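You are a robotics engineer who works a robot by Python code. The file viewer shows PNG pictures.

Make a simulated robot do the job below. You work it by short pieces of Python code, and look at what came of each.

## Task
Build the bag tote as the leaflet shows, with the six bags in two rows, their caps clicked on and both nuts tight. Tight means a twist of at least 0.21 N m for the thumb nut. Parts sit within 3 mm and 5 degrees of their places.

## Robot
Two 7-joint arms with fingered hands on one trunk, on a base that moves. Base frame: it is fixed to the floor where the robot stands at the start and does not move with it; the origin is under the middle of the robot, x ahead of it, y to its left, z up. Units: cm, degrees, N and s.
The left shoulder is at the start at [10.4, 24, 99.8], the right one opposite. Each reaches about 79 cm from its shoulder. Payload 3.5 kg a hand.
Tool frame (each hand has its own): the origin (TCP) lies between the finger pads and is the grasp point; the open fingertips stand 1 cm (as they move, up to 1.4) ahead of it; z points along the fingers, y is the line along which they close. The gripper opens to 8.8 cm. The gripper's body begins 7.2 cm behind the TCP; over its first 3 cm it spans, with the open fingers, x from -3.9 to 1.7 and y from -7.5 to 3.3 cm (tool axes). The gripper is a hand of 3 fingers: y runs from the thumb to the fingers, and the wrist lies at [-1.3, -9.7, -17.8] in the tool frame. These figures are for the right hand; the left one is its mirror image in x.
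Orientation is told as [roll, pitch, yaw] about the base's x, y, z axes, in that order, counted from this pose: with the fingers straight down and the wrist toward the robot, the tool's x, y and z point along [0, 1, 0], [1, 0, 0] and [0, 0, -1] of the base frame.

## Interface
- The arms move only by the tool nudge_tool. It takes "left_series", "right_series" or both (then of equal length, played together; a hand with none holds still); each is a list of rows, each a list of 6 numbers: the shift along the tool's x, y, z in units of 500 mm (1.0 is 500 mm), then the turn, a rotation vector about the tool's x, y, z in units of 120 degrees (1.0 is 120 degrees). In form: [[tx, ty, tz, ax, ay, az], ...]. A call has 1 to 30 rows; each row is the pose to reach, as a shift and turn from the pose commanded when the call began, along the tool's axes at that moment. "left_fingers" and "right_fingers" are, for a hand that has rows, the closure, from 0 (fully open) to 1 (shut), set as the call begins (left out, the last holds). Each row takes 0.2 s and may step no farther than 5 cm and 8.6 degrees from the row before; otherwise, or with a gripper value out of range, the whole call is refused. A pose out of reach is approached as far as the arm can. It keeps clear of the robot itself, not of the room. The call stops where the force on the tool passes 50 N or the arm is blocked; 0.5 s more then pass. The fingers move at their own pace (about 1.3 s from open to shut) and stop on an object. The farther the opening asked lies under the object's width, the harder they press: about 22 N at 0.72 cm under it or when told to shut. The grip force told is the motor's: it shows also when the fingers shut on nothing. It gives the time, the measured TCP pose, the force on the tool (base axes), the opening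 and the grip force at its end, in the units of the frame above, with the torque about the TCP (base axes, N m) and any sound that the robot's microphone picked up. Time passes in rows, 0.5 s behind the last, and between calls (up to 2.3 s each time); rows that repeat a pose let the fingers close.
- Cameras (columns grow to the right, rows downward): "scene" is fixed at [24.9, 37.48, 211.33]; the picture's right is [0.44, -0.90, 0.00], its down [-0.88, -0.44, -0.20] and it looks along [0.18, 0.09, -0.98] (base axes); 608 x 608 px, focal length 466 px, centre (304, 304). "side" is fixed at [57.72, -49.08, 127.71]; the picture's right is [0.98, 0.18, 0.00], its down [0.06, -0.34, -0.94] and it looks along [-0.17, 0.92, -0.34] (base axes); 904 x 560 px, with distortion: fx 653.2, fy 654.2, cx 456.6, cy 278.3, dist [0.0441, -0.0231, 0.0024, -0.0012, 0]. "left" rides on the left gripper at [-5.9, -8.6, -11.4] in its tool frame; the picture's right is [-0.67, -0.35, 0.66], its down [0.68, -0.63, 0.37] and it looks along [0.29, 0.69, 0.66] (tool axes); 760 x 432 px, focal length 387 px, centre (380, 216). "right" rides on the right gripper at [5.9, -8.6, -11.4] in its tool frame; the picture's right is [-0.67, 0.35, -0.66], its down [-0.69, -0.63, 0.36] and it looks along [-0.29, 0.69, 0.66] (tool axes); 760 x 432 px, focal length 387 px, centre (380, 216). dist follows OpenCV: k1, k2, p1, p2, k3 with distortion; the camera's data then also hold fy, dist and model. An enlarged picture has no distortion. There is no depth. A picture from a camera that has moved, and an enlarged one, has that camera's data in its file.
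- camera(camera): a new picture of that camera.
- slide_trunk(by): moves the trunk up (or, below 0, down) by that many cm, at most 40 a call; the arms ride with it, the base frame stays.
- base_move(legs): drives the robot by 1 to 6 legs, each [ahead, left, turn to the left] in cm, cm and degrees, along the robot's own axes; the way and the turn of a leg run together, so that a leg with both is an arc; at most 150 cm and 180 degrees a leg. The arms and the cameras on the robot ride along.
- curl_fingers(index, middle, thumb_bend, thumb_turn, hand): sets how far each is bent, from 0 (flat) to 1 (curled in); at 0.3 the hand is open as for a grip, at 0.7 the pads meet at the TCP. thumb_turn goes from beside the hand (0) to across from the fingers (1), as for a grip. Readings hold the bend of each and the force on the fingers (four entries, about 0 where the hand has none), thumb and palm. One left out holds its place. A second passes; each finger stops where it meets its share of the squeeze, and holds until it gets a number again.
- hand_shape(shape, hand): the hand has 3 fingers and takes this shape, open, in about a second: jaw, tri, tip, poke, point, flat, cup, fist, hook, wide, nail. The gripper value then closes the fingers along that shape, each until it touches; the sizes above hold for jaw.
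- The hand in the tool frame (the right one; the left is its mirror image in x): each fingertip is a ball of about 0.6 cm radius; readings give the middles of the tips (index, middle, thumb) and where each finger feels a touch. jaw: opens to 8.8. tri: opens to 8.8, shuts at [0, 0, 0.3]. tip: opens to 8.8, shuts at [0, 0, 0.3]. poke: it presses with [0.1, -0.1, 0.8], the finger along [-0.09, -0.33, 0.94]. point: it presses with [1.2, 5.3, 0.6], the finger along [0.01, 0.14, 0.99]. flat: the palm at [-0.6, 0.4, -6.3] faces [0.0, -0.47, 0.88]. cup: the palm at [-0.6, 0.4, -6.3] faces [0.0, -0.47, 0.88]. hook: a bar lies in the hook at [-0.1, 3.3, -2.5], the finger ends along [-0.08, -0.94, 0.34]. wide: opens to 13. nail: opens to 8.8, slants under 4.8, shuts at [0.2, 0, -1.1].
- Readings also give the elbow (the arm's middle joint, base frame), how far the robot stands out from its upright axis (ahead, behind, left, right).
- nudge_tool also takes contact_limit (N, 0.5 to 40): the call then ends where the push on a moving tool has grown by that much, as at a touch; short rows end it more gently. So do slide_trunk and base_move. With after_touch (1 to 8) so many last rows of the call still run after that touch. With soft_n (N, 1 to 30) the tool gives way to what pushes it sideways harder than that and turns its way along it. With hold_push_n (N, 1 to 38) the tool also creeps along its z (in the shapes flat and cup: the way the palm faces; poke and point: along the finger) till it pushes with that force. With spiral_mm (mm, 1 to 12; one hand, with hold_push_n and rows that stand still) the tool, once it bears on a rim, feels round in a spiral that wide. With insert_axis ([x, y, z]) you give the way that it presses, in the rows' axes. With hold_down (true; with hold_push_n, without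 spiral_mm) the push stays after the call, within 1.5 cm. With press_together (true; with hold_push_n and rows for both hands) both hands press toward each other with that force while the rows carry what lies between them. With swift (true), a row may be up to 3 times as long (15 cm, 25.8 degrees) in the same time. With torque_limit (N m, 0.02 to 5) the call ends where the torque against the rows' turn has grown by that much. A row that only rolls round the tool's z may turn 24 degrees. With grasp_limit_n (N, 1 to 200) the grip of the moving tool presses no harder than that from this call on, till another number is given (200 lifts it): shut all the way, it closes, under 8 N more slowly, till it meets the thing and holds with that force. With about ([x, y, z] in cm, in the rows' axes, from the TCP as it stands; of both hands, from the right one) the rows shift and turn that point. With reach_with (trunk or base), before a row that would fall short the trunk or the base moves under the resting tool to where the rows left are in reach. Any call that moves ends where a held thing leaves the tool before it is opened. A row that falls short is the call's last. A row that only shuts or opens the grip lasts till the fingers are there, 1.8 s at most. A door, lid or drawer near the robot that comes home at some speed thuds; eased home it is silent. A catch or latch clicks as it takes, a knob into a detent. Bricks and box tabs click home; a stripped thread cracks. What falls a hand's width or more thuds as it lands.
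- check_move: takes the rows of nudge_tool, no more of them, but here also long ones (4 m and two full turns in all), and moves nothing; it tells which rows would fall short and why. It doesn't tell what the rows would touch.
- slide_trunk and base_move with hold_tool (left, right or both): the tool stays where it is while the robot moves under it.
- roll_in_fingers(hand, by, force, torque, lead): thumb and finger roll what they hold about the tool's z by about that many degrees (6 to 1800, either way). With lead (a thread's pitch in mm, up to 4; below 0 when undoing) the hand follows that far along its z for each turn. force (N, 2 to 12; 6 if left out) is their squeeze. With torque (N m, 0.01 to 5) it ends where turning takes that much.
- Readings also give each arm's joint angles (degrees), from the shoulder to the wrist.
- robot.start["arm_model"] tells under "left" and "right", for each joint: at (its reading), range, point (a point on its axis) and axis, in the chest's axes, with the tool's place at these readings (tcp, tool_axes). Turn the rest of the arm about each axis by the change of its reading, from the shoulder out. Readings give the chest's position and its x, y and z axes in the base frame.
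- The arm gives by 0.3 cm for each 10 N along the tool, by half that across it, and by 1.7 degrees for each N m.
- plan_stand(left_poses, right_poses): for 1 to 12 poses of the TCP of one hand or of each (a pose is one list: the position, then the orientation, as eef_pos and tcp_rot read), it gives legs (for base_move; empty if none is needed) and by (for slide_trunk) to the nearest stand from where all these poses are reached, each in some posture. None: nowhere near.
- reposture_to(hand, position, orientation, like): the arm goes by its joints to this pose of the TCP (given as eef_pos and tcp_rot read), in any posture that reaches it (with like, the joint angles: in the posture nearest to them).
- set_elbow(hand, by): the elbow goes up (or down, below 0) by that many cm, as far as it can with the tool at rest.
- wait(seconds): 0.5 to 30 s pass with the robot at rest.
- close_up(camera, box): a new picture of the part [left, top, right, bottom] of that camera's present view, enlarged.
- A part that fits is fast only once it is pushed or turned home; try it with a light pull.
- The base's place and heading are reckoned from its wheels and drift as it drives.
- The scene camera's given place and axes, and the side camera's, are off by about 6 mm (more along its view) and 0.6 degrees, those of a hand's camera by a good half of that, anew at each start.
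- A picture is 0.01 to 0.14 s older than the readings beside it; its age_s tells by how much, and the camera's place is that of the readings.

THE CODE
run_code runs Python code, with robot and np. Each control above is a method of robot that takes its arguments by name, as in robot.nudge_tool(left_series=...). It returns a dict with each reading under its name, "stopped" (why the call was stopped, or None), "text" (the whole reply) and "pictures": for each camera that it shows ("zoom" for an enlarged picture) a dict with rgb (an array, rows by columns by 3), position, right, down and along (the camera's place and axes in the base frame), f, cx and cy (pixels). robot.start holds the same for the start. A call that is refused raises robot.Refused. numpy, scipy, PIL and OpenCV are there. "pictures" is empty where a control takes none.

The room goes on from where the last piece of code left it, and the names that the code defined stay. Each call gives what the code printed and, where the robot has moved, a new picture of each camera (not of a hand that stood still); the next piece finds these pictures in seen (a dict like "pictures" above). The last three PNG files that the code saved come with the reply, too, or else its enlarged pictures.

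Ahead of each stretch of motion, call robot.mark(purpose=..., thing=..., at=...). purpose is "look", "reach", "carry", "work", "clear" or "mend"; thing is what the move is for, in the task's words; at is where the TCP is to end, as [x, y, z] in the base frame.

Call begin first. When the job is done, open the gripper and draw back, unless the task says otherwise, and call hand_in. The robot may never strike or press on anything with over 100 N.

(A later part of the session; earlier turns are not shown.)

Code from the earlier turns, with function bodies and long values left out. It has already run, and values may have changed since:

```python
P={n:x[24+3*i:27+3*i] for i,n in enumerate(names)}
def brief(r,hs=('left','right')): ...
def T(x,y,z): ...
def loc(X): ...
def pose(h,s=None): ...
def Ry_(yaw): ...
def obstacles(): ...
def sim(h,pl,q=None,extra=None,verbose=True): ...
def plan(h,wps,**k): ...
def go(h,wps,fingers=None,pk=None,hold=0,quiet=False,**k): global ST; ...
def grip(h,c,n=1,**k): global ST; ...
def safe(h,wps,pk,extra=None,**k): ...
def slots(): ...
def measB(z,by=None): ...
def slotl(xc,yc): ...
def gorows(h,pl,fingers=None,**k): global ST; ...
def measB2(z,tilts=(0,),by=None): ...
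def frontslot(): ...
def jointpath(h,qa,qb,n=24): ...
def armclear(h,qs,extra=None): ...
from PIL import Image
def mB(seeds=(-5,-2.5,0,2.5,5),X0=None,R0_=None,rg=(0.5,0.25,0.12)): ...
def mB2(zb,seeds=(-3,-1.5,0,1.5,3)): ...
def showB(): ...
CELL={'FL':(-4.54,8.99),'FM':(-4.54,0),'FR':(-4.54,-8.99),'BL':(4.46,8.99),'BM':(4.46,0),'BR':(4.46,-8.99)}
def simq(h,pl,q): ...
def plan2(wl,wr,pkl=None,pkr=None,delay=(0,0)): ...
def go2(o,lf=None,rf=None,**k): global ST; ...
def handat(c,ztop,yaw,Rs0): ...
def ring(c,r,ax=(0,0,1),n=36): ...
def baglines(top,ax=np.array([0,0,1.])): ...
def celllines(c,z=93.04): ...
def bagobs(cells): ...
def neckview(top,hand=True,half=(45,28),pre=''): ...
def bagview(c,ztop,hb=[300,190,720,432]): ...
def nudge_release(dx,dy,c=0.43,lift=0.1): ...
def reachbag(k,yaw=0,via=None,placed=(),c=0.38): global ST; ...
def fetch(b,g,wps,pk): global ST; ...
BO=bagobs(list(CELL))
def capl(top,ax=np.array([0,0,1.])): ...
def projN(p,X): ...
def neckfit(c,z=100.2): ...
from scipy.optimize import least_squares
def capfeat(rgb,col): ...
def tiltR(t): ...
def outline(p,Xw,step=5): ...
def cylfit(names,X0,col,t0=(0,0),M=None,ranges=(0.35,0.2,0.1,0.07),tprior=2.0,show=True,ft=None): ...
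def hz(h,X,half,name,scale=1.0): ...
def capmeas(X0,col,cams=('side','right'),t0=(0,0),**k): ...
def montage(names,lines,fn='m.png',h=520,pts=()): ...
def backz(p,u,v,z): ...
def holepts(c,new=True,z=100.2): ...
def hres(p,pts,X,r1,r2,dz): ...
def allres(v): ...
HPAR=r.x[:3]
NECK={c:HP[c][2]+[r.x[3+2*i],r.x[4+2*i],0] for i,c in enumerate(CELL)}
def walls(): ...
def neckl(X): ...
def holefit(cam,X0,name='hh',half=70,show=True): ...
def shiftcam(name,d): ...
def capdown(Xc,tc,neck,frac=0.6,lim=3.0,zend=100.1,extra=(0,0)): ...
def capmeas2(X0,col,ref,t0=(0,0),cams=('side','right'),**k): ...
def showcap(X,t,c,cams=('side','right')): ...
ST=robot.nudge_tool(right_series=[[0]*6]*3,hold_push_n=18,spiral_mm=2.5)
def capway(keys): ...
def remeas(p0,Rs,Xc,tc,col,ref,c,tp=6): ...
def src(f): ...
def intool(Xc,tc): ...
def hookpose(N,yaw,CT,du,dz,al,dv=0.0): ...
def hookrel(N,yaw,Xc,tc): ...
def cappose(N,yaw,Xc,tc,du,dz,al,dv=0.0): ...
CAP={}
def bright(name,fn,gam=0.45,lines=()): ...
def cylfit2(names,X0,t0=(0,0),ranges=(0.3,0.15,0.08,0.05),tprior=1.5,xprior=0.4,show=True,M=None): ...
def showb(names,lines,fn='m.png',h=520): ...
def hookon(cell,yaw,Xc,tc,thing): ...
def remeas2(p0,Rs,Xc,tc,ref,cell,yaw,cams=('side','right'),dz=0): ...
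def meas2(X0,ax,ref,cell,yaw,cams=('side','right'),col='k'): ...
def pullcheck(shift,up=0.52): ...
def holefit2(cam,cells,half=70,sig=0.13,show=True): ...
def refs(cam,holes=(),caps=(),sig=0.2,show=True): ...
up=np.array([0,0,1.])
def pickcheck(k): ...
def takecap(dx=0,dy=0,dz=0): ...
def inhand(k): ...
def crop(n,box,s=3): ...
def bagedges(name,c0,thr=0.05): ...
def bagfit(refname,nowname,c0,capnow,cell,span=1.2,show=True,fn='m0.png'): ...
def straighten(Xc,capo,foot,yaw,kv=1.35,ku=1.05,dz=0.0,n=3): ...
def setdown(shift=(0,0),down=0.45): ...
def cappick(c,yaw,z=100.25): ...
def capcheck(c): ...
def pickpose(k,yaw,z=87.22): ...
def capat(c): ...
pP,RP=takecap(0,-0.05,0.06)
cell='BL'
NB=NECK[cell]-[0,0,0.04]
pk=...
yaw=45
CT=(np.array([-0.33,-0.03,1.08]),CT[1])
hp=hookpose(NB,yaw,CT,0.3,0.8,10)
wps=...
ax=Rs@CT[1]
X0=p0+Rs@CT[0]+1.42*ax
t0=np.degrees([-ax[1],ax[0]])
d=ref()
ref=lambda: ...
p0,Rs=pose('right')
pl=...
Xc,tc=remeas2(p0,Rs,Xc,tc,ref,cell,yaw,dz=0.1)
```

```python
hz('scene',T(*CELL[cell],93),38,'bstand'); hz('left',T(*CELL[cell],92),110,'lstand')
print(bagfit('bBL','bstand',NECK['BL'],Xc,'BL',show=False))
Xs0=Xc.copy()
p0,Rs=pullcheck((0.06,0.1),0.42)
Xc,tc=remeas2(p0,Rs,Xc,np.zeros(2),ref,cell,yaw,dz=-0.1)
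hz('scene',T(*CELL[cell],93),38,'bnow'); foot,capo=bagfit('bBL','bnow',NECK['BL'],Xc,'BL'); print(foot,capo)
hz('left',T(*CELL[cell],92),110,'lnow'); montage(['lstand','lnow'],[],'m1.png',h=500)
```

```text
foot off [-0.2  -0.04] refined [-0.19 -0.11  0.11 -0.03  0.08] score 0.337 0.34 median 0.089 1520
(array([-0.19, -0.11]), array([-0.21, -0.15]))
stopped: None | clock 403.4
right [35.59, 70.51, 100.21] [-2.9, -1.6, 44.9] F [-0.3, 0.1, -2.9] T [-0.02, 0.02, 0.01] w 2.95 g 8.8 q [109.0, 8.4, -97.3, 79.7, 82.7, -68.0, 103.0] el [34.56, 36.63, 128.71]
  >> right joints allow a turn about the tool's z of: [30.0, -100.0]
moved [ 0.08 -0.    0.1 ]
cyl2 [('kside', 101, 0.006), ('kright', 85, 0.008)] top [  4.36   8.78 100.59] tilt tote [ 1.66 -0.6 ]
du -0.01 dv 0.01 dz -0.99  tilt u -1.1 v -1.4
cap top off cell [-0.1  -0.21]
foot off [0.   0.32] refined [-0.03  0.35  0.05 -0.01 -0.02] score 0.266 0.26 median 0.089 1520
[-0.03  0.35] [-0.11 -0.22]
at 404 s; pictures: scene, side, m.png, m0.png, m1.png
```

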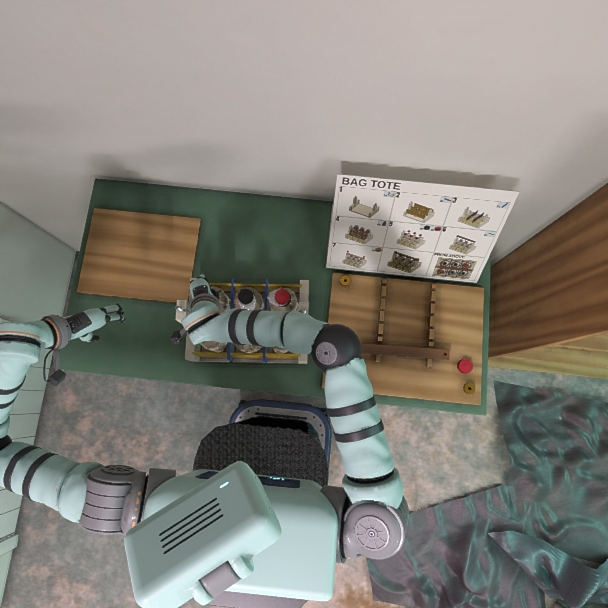

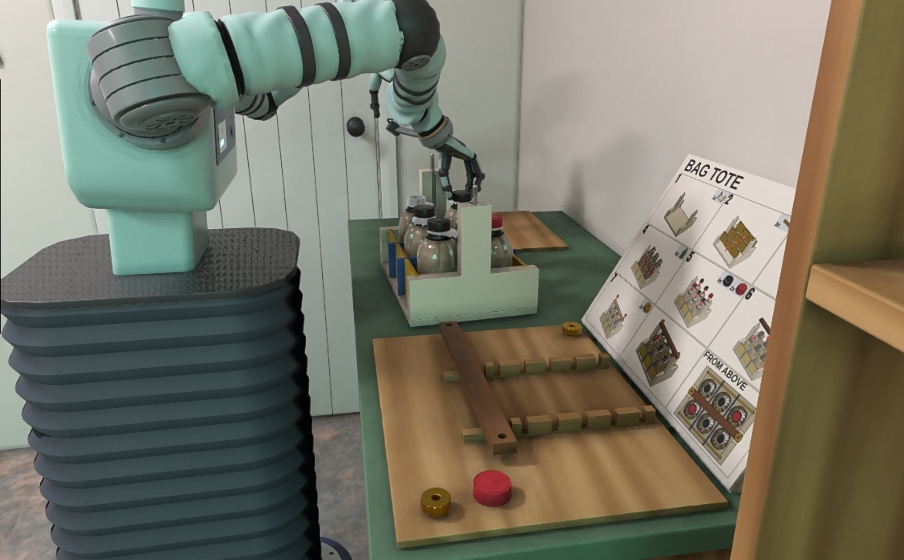

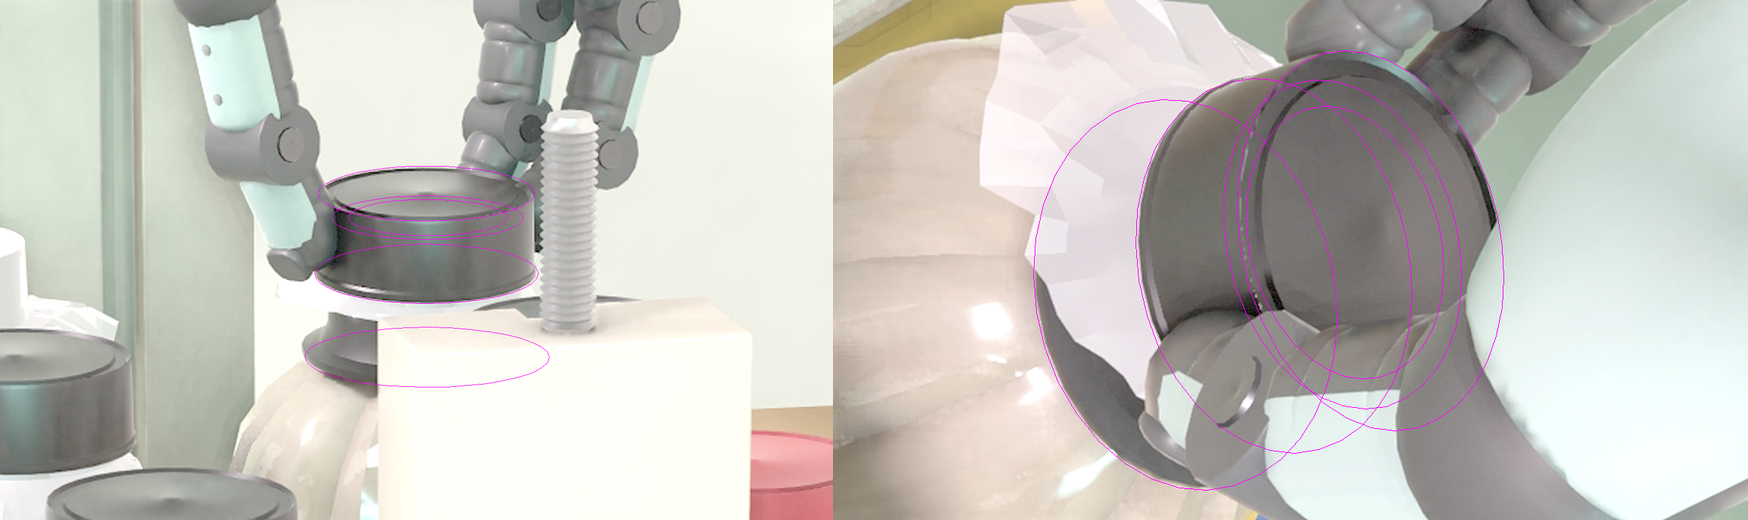

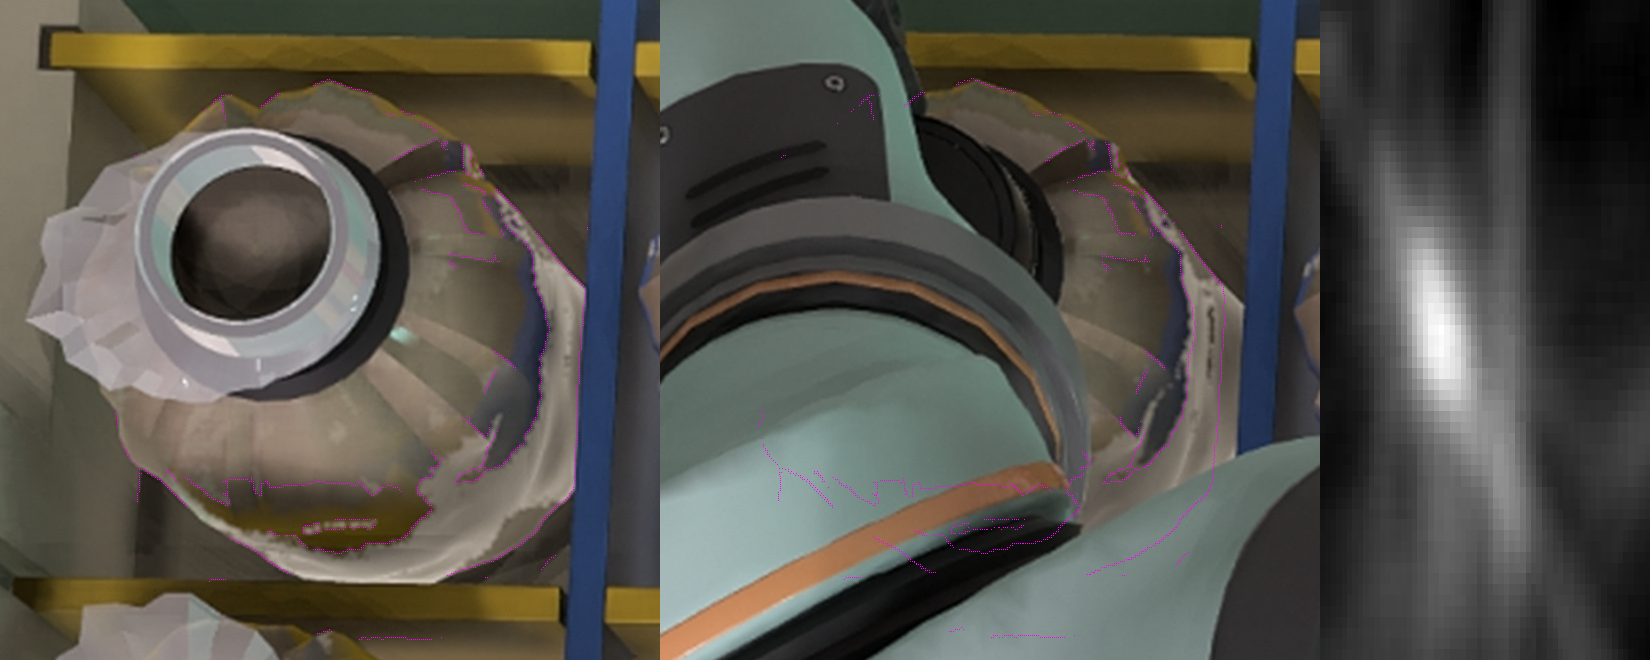

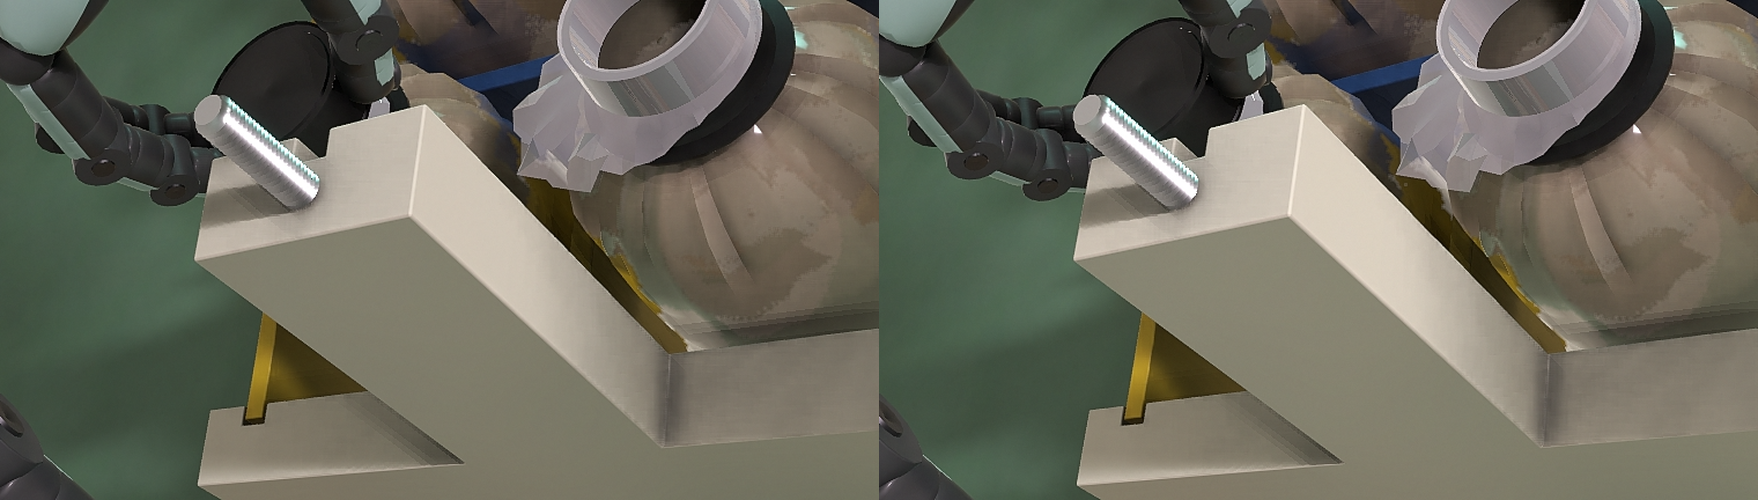

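```python
p0,Rs=pose('right'); pl=straighten(Xc,(-0.07,-0.15),np.array([-0.0,0.40]),yaw,kv=1.55,ku=1.0,dz=0.1,n=4)
gorows('right',pl); brief(ST,('right',))
Xc,tc=remeas2(p0,Rs,Xc,np.array([2.0,1.0]),ref,cell,yaw)
hz('scene',T(*CELL[cell],93),38,'bnow'); foot,capo=bagfit('bBL','bnow',NECK['BL'],Xc,'BL'); print(foot,capo)
```

```text
stopped: None | clock 404.8
right [35.64, 70.63, 100.33] [-5.9, -0.8, 45.0] F [-1.0, 0.0, -3.4] T [0.03, 0.0, -0.02] w 2.9 g 9.0 q [110.1, 6.3, -97.4, 77.1, 86.0, -70.7, 100.8] el [33.54, 37.54, 128.64]
  >> right joints allow a turn about the tool's z of: [20.0, -100.0]
cyl2 [('kside', 91, 0.01), ('kright', 90, 0.01)] top [  4.36   8.97 100.7 ] tilt tote [ 0.25 -0.96]
du 0.05 dv 0.16 dz -0.88  tilt u -1.0 v 0.1
cap top off cell [-0.1  -0.02]
foot off [0.04 0.  ] refined [ 0.11  0.04 -0.14 -0.02 -0.01] score 0.281 0.28 median 0.087 1520
[0.11 0.04] [-0.12 -0.02]
at 405 s; pictures: scene, right, side, m.png, m0.png
```

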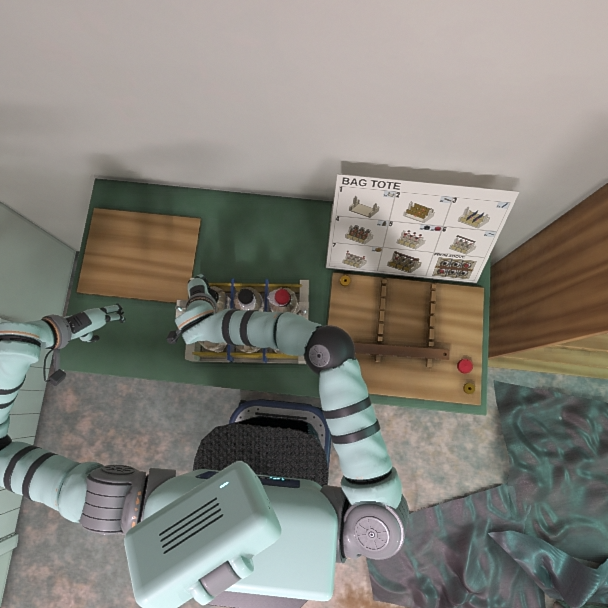

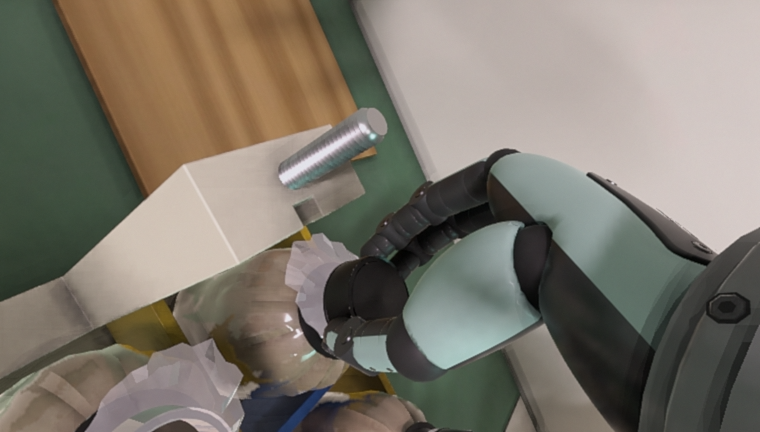

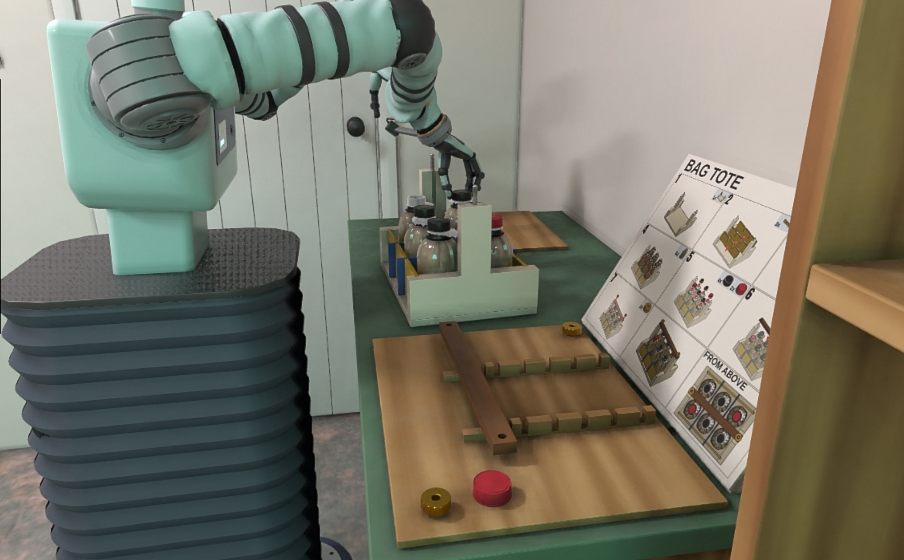

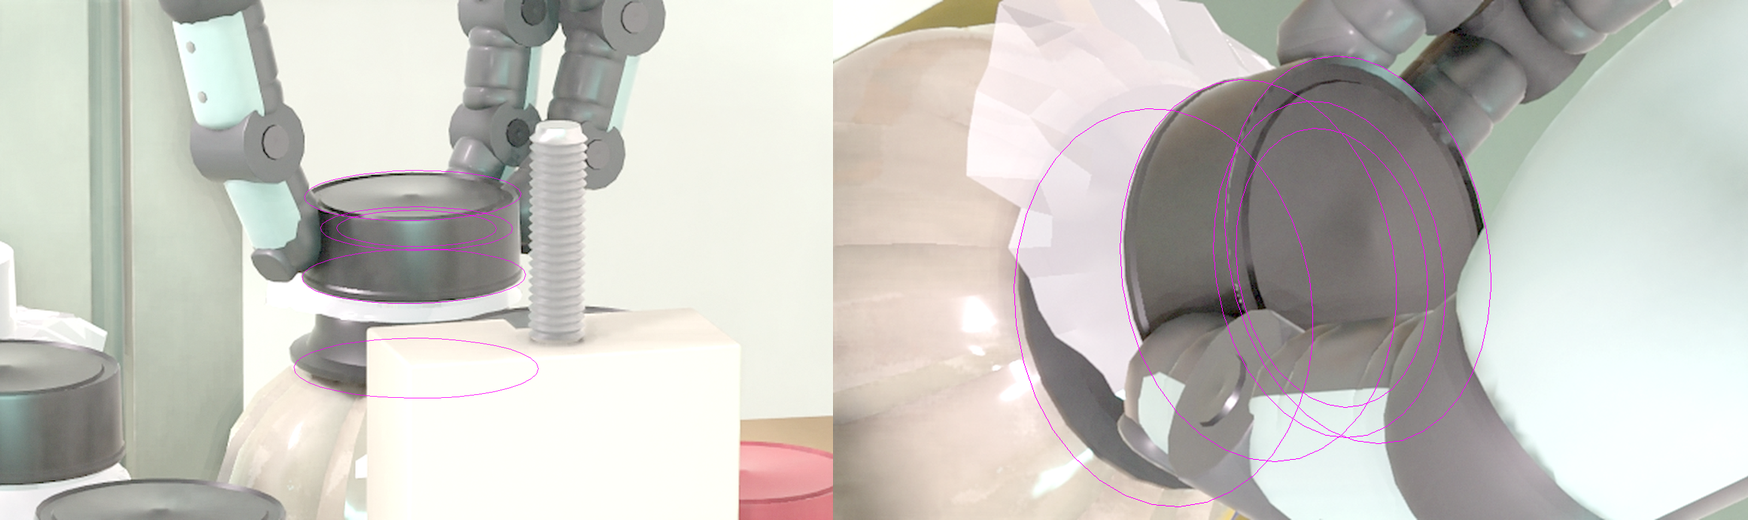

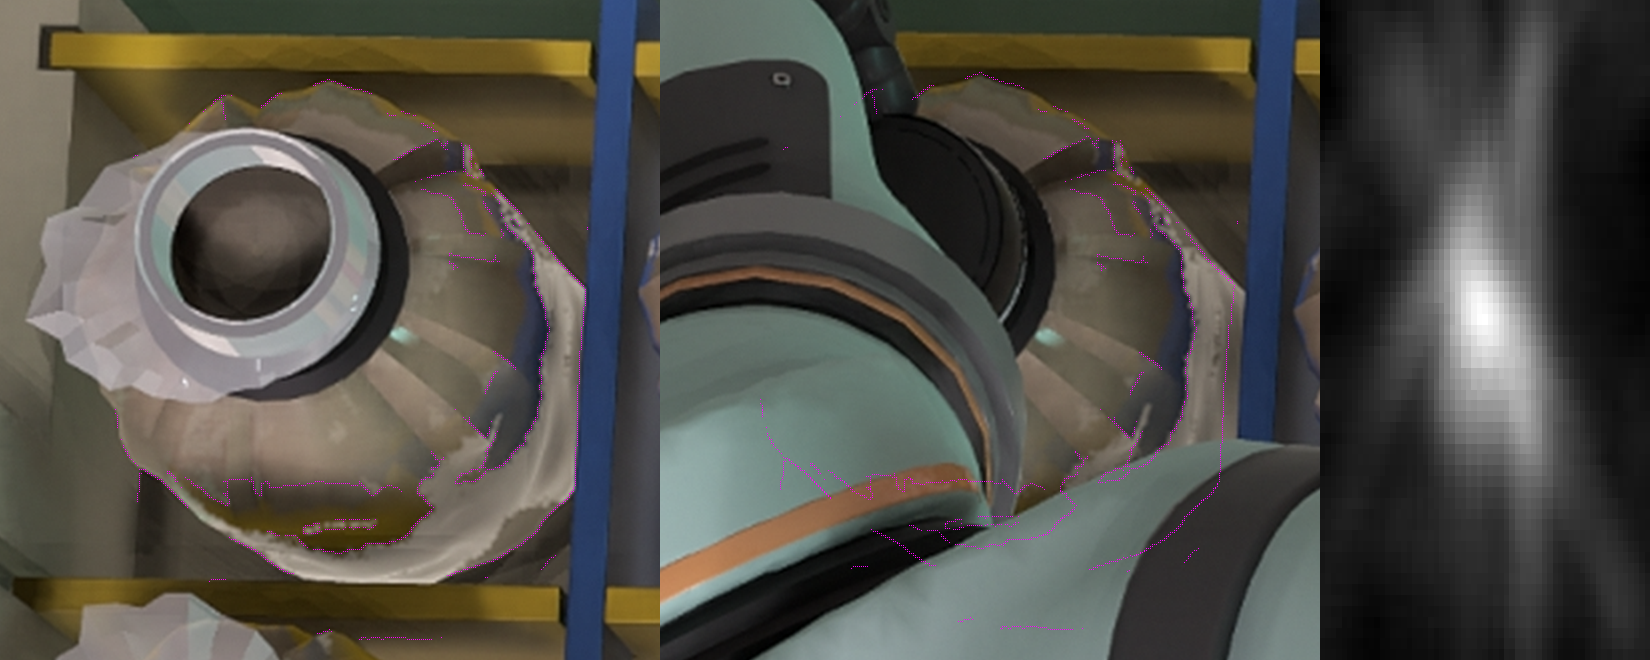

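```python
p0,Rs=setdown((-0.02,0),0.45)
hz('scene',T(*CELL[cell],93),38,'bnow'); print(bagfit('bBL','bnow',NECK['BL'],Xc-[0,0,0.25],'BL',show=False))
X0=P['capr2'].copy(); hz('side',X0-[0,0,.7],45,'kside'); hz('scene',X0-[0,0,.7],20,'kscene'); X,t=cylfit(['kside','kscene'],X0,'r',tprior=0.1); P['capr2']=np.r_[X[:2],87.33]
p0,Rs=pose('right'); print(list(obstacles()))
for ypick in (-5,5,12):
    pp=pickpose('capr2',ypick,87.3)
    wps=[(p0+[0.3,0,3.8],Rs),(T(9.5,-10,104.7),Ry_(35)),(T(7.5,-26,102),Ry_(20)),(T(-5,-50,95),Ry_(ypick+3)),(pp[0]+[0,0,3.5],pp[1]),pp]
    pk=dict(blend=[2,4,5,4,2.5],vmax=4.2,vend=0.3,vstart=0.4,acc=1.0)
    print('--',ypick); safe('right',wps,pk,extra=BO,open_=5.1)
    pl,rows=plan('right',wps,**pk); print(robot.check_move(right_series=rows)['text'][:200])
Image.new('RGB',(4,4)).save('x.png')
```

```text
stopped: None | clock 405.8
right [35.51, 70.58, 100.04] [-5.9, -0.8, 45.0] F [0.8, 0.8, 3.1] T [-0.02, 0.02, -0.01] w 2.85 g 8.7 q [109.7, 6.0, -97.6, 76.8, 85.5, -70.6, 100.9] el [33.68, 37.81, 128.77]
  >> right joints allow a turn about the tool's z of: [20.0, -100.0]
foot off [0. 0.] refined [ 0.03  0.03 -0.07 -0.02 -0.  ] score 0.297 0.293 median 0.086 1520
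(array([0.03, 0.03]), array([-0.12, -0.02]))
cyl [('kside', 192, 0.003), ('kscene', 98, 0.011)] top [-10.75 -57.42  87.34] tilt tote [-0.02 -0.02]
['postL', 'postR', 'leaf']
-- -5
25 rows
sim q [ 46. 100. -87. 114.  33. -41. 113.] margin 21 err 0.0 elbow uv [ 22. -18. 126.] {('palm', 'postL'): np.float64(3.0)}
hand clearance {('th', 'postR'): 2.2, ('th', 'bagFL'): 3.1, ('th', 'bagBL'): 0.8, ('th', 'bagBM'): 2.6, ('th', 'bagBR'): 3.0, ('th2', 'postR'): 3.1, ('fi', 'bagBL'): -0.1, ('fi2', 'bagBL'): 2.3}
every row is in reach
right fingertips at the last pose, as now bent (base frame): [[53.6, 4.6, 87.3], [53.7, 3.1, 87.3], [49.6, 4.5, 87.4]]
-- 5
25 rows
sim q [ 44. 101. -86. 112.  29. -30. 103.] margin 22 err 0.0 elbow uv [ 22. -18. 127.] {('palm', 'postL'): np.float64(3.0)}
hand clearance {('th', 'postR'): 2.2, ('th', 'bagFL'): 3.1, ('th', 'bagBL'): 0.8, ('th', 'bagBM'): 2.6, ('th', 'bagBR'): 3.0, ('th2', 'postR'): 3.1, ('fi', 'bagBL'): -0.1, ('fi2', 'bagBL'): 2.3}
every row is in reach
right fingertips at the last pose, as now bent (base frame): [[53.5, 5.0, 87.3], [53.8, 3.5, 87.3], [49.6, 4.1, 87.4]]
-- 12
25 rows
sim q [ 43. 102. -86. 110.  27. -22.  95.] margin 23 err 0.0 elbow uv [ 21. -18. 127.] {('palm', 'postL'): np.float64(3.0)}
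hand clearance {('th', 'postR'): 2.2, ('th', 'bagFL'): 3.1, ('th', 'bagBL'): 0.8, ('th', 'bagBM'): 2.6, ('th', 'bagBR'): 3.0, ('th2', 'postR'): 3.1, ('fi', 'bagBL'): -0.1, ('fi2', 'bagBL'): 2.3}
every row is in reach
right fingertips at the last pose, as now bent (base frame): [[53.4, 5.2, 87.3], [53.9, 3.8, 87.3], [49.6, 3.9, 87.4]]
at 406 s; pictures: scene, right, side
```

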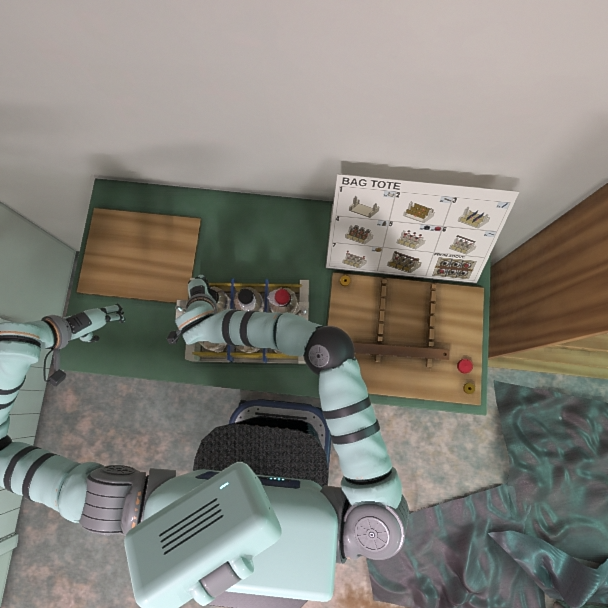

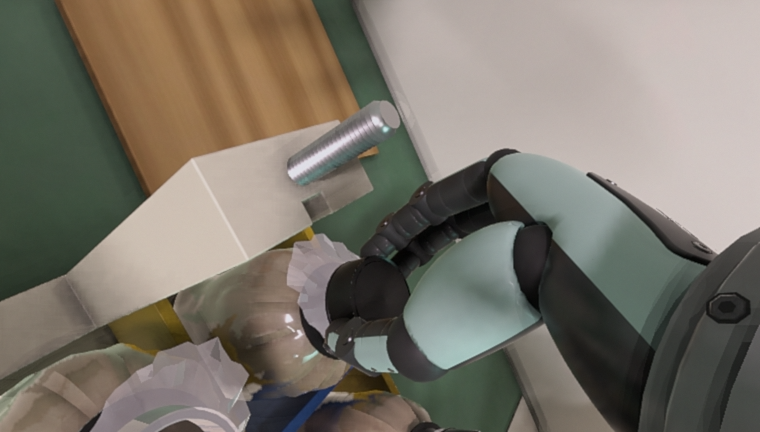

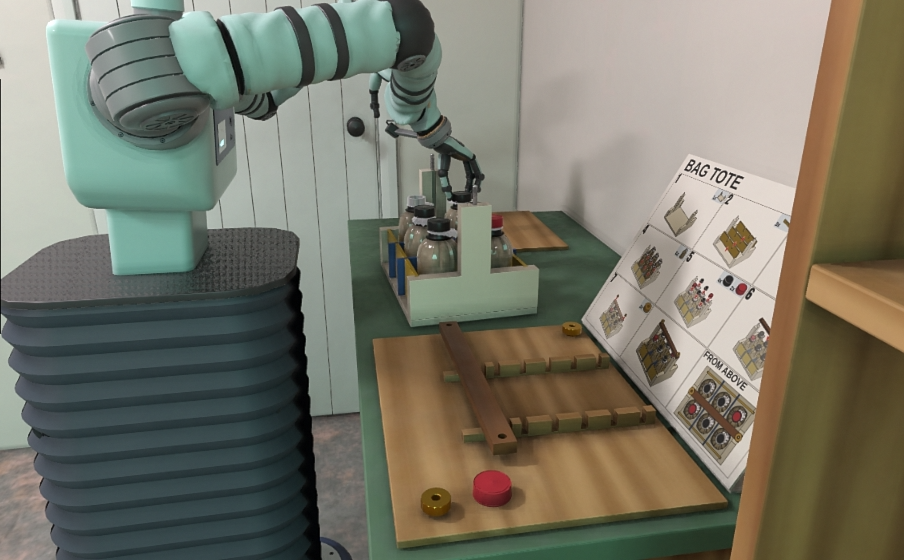

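```python
p0,Rs=pose('right'); ypick=-2; pp=pickpose('capr2',ypick,87.35)
wps=[(p0+[0.3,0,3.8],Rs),(T(9.5,-10,104.7),Ry_(35)),(T(7.5,-26,102),Ry_(20)),(T(-5,-50,95),Ry_(ypick+3)),(pp[0]+[0,0,3.5],pp[1]),pp]
robot.mark(purpose='clear',thing='black cap',at=[float(v_) for v_ in p0+[0.3,0,3.8]])
grip('right',0.42)
p0,Rs=pose('right')
robot.mark(purpose='reach',thing='red cap',at=[float(v_) for v_ in pp[0]])
go('right',wps,pk=pk); print(pose('right')[0]-pp[0])
CAP['BL']=capat('BL')
showb(['cBL'],capl(CAP['BL'],up),'m0.png',h=400)
pickcheck('capr2')
for c in ('FL','FM'): hz('scene',T(*CELL[c],93),38,'b'+c)
p,pts,X0=holepts('FL'); r=least_squares(lambda v_:hres(p,pts,np.r_[v_,100.2],*HPAR)/0.03,NECK['FL'][:2],loss='cauchy'); print('FL',loc(np.r_[r.x,100])[:2]-CELL['FL'])
```

```text
stopped: None | clock 407.1
right [35.56, 70.61, 99.95] [-5.9, -0.8, 45.0] F [0.3, 0.1, 0.6] T [0.0, -0.04, -0.05] w 4.97 g 0.1 q [109.7, 6.0, -97.7, 76.8, 85.4, -70.5, 101.0] el [33.89, 37.64, 128.45]
  >> right joints allow a turn about the tool's z of: [20.0, -100.0]
tips [[0.48, 3.08, 0.3], [-1.04, 3.16, 0.36], [0.01, -3.15, 0.33]] ff [0.0, 0.1, 0.0, 0.0, 0.0, 0.0]
stopped: None | clock 413.1
right [51.4, 4.18, 87.77] [-0.2, 0.2, -2.1] F [-0.7, 1.0, 0.2] T [0.01, 0.0, 0.02] w 4.99 g 0.0 q [67.2, 100.6, -111.2, 114.0, 26.8, -36.4, 116.3] el [27.87, -8.15, 128.01]
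  >> right joints allow a turn about the tool's z of: [70.0, -320.0]
[-0.17 -0.09  0.42]
BL cap off [-0.04 -0.02]
cyl [('kright', 126, 0.004)] top [-10.84 -57.51  87.39] tilt tote [-0. -0.]
in tool: known [-0.1   0.22  0.44] seen [-0.26  0.23  0.44]
FL [0.22 0.22]
at 413 s; pictures: scene, right, side, m0.png, m.png
```

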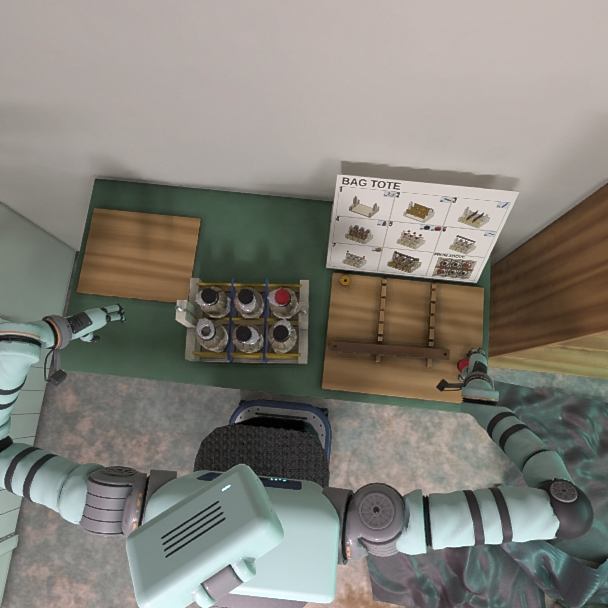

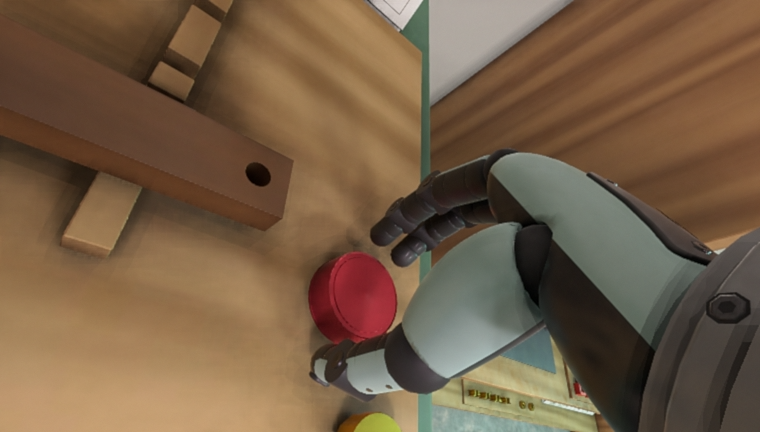

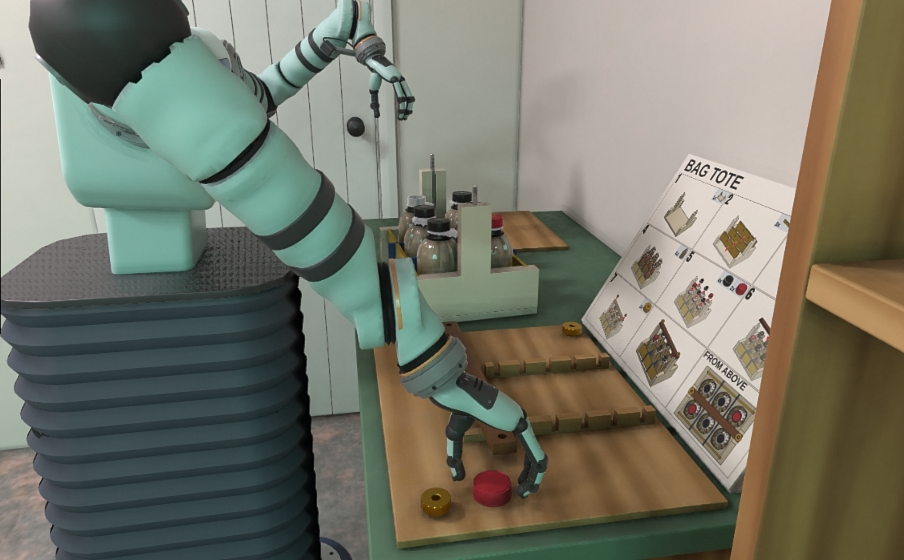

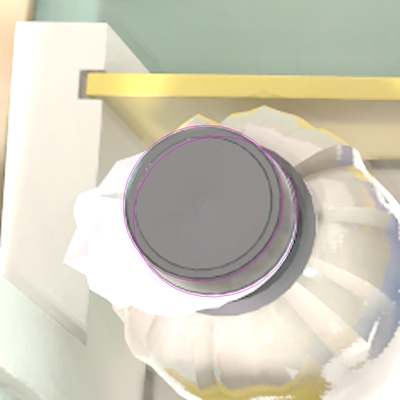

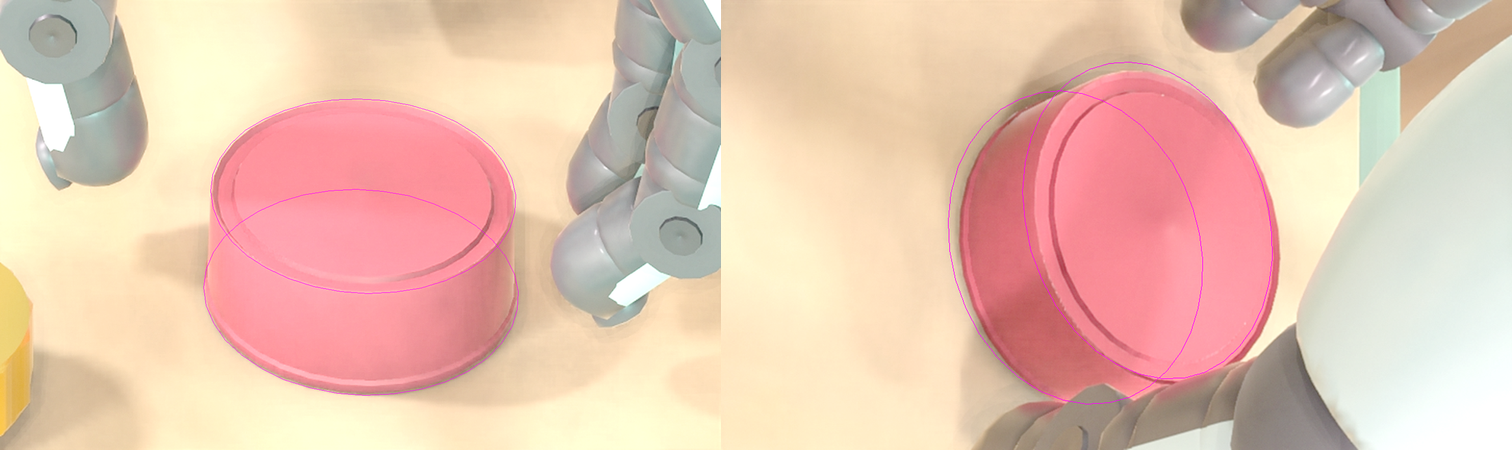

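```python
p0,Rs=pose('right'); d=Rs@[0,0.12,0]
gorows('right',[(p0+d*0.6-[0,0,0.42],Rs),(p0+d-[0,0,0.66],Rs)]); brief(ST,('right',))
pP,RP=takecap(0,0,0); CT=inhand('capr2')
cell='FL'; NB=NECK[cell]-[0,0,0.04]
for yaw in (36,50,65):
    hp=hookpose(NB,yaw,CT,0.3,0.8,10)
    wps=[(pP+[0,0,3.5],RP),(T(-5,-50,95),Ry_(1)),(T(7.5,-26,102),Ry_(20)),(T(8.8,-9,104.9),Ry_(yaw*0.5+15)),(hp[0]+[0,0,2.7],hp[1]),hp]; pk=dict(blend=[2.5,4,5,4,1.8],vmax=4.2,vend=0.3,vstart=0.4,acc=1.0)
    safe('right',wps,pk,extra=BO,held={'cap':([-.2,0,0.2],[-.2,0,0.4],2.0)})
    pl,rows=plan('right',wps,**pk); print(robot.check_move(right_series=rows)['text'][:100])
    sim('right',pl+[hookpose(NB,yaw,CT,0,-1.3,0)],extra=BO)
```

```text
stopped: None | clock 413.8
right [51.71, 4.16, 87.18] [0.0, 0.1, -2.1] F [0.3, 0.0, 0.1] T [-0.02, 0.0, 0.0] w 4.99 g 0.2 q [71.3, 99.3, -116.5, 112.9, 24.6, -35.7, 119.1] el [28.56, -7.96, 127.9]
  >> right joints allow a turn about the tool's z of: [70.0, -320.0]
stopped: None | clock 416.4
right [51.68, 4.14, 87.21] [-0.1, 0.1, -2.1] F [-0.1, -0.5, -0.5] T [-0.01, 0.01, -0.04] w 3.11 g 8.5 q [71.3, 99.3, -116.4, 112.9, 24.6, -35.8, 119.1] el [28.56, -7.96, 127.9]
  >> right joints allow a turn about the tool's z of: [70.0, -320.0]
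tips [[0.47, 2.11, 0.26], [-0.92, 2.19, 0.33], [-0.06, -2.02, 0.27]] ff [4.1, 2.7, 0.1, 0.1, 6.8, 0.0]
tips centre [-0.34  0.12  2.15]
cyl [('kright', 91, 0.003)] top [-10.78 -57.52  87.28] tilt tote [-0.15  0.43]
CT (array([-0.14, -0.09,  1.27]), array([-0., -0., -1.])) [-0.32  0.32]
25 rows
sim q [104.   8. -83.  85.  97. -92. 116.] margin 22 err 0.0 elbow uv [ 46.  22. 126.] {('palm', 'postL'): np.float64(2.8)}
hand clearance {('th', 'postR'): 3.0, ('th', 'bagFL'): 1.1, ('th', 'bagBR'): 3.2, ('fi', 'postL'): 2.0, ('fi', 'bagFL'): 0.1, ('fi', 'bagBL'): 3.3, ('fi', 'bagBM'): 2.6, ('fi2', 'postL'): 1.8, ('fi2', 'bagFL'): 3.4, ('cap', 'postL'): 2.2, ('cap', 'bagFL'): -0.2, ('cap', 'bagBM'): 2.2, ('cap', 'bagBR'): 2.4}
every row is in reach
right fingertips at the last pose, as now bent (base frame): [[29.7, 68.9, 101
sim q [104.   7. -89.  93.  84. -91. 128.] margin 22 err 0.0 elbow uv [ 46.  22. 126.] {('palm', 'postL'): np.float64(2.2), ('palm', 'bagFL'): np.float64(3.7)}
25 rows
sim q [101.  10. -81.  87.  94. -86.  99.] margin 22 err 0.0 elbow uv [ 46.  20. 125.] {('palm', 'postL'): np.float64(2.1)}
hand clearance {('th', 'postR'): 3.1, ('th', 'bagFL'): 1.2, ('th', 'bagBR'): 3.2, ('fi', 'postL'): 1.1, ('fi', 'bagFL'): 0.1, ('fi', 'bagBM'): 2.7, ('fi2', 'postL'): 0.9, ('fi2', 'bagFL'): 3.4, ('cap', 'postL'): 2.1, ('cap', 'bagFL'): -0.3, ('cap', 'bagBM'): 2.2, ('cap', 'bagBR'): 2.4}
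every row is in reach
right fingertips at the last pose, as now bent (base frame): [[29.2, 69.3, 101
sim q [ 99.  11. -86.  96.  78. -84. 111.] margin 22 err 0.0 elbow uv [ 46.  19. 124.] {('palm', 'postL'): np.float64(1.9), ('palm', 'bagFL'): np.float64(3.8)}
25 rows
sim q [ 98.  11. -79.  87.  93. -80.  80.] margin 22 err 0.0 elbow uv [ 46.  19. 124.] {('palm', 'postL'): np.float64(1.5)}
hand clearance {('th', 'postR'): 3.1, ('th', 'bagFL'): 1.2, ('th', 'bagBR'): 3.3, ('fi', 'postL'): 0.5, ('fi', 'bagFL'): 0.1, ('fi', 'bagBM'): 2.7, ('fi2', 'postL'): 0.3, ('fi2', 'bagFL'): 3.4, ('cap', 'postL'): 1.9, ('cap', 'bagFL'): -0.3, ('cap', 'bagBM'): 2.2, ('cap', 'bagBR'): 2.4}
every row is in reach
right fingertips at the last pose, as now bent (base frame): [[28.5, 69.5, 101
sim q [ 94.  15. -82.  97.  75. -75.  90.] margin 22 err 0.0 elbow uv [ 47.  17. 123.] {('palm', 'postL'): np.float64(1.5), ('palm', 'bagFL'): np.float64(3.7)}
at 416 s; pictures: scene, right, side, m0.png
```

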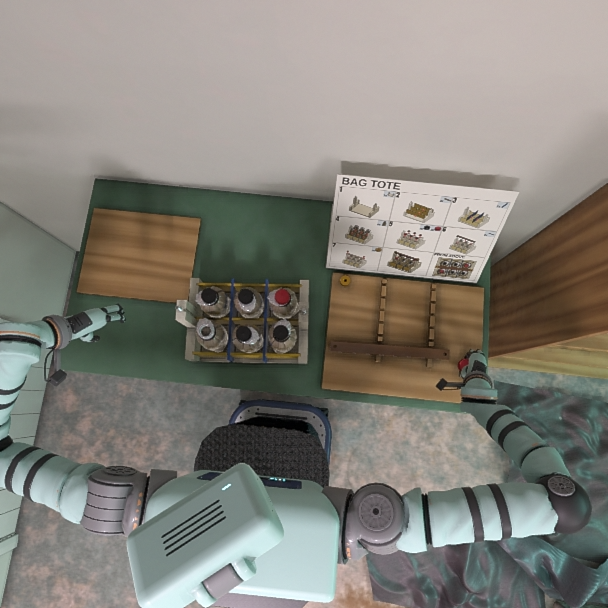

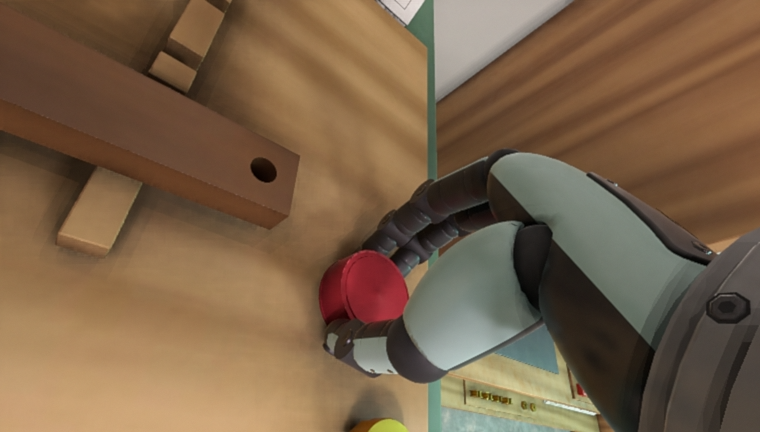

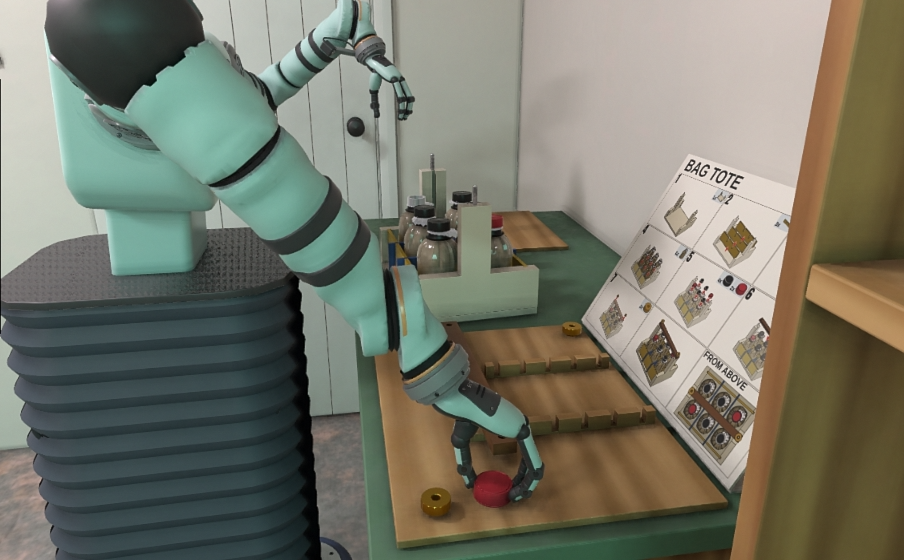

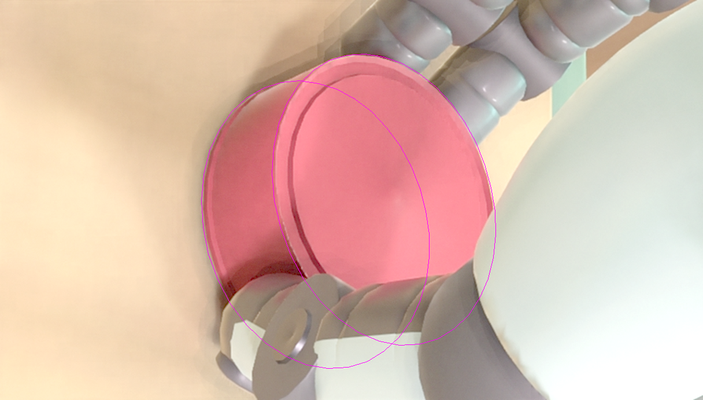

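```python
yaw=36; CT=(np.array([-0.2,0.02,1.15]),CT[1]); hp=hookpose(NB,yaw,CT,0.3,0.8,10)
wps=[(pP+[0,0,3.5],RP),(T(-5,-50,95),Ry_(1)),(T(7.5,-26,102),Ry_(20)),(T(8.8,-9,104.9),Ry_(yaw*0.5+15)),(hp[0]+[0,0,2.7],hp[1]),hp]
robot.mark(purpose='carry',thing='red cap',at=[float(v_) for v_ in hp[0]])
go('right',wps,pk=pk)
p0,Rs=pose('right'); print(p0-hp[0])
ax=Rs@CT[1]; X0=p0+Rs@CT[0]+1.42*ax; t0=np.degrees([-ax[1],ax[0]])
ref=lambda:np.zeros(3)
Xc,tc=meas2(X0,ax,ref,cell,yaw,col='r'); print('pred',loc(X0),intool(Xc,tc))
hz('left',X0-[0,0,1.2],80,'kleft'); showb(['kleft'],capl(Xc,tiltR(tc)@up)+ring(NB,1.65)+ring(NB,1.37),'m0.png')
```

```text
stopped: None | clock 422.4
right [28.04, 67.58, 101.69] [-0.5, 10.0, 36.0] F [-0.5, 0.1, 0.3] T [0.04, -0.01, 0.0] w 2.83 g 9.1 q [115.3, 7.6, -95.3, 86.3, 102.0, -76.3, 114.7] el [33.06, 37.54, 131.66]
  >> right joints allow a turn about the tool's z of: [10.0, -130.0]
[-0.3   0.41 -0.41]
cyl [('kside', 67, 0.009), ('kright', 88, 0.011)] top [ -3.8    9.46 102.03] tilt tote [-0.02 11.19]
du 0.29 dv 0.20 dz 0.48  tilt u 11.0 v -1.9
cap top off cell [0.74 0.47]
pred [ -3.87   9.81 101.95] (array([-0.5 , -0.01,  1.07]), array([-0.04,  0.02, -1.  ]))
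at 422 s; pictures: scene, right, side, m.png, m0.png
```

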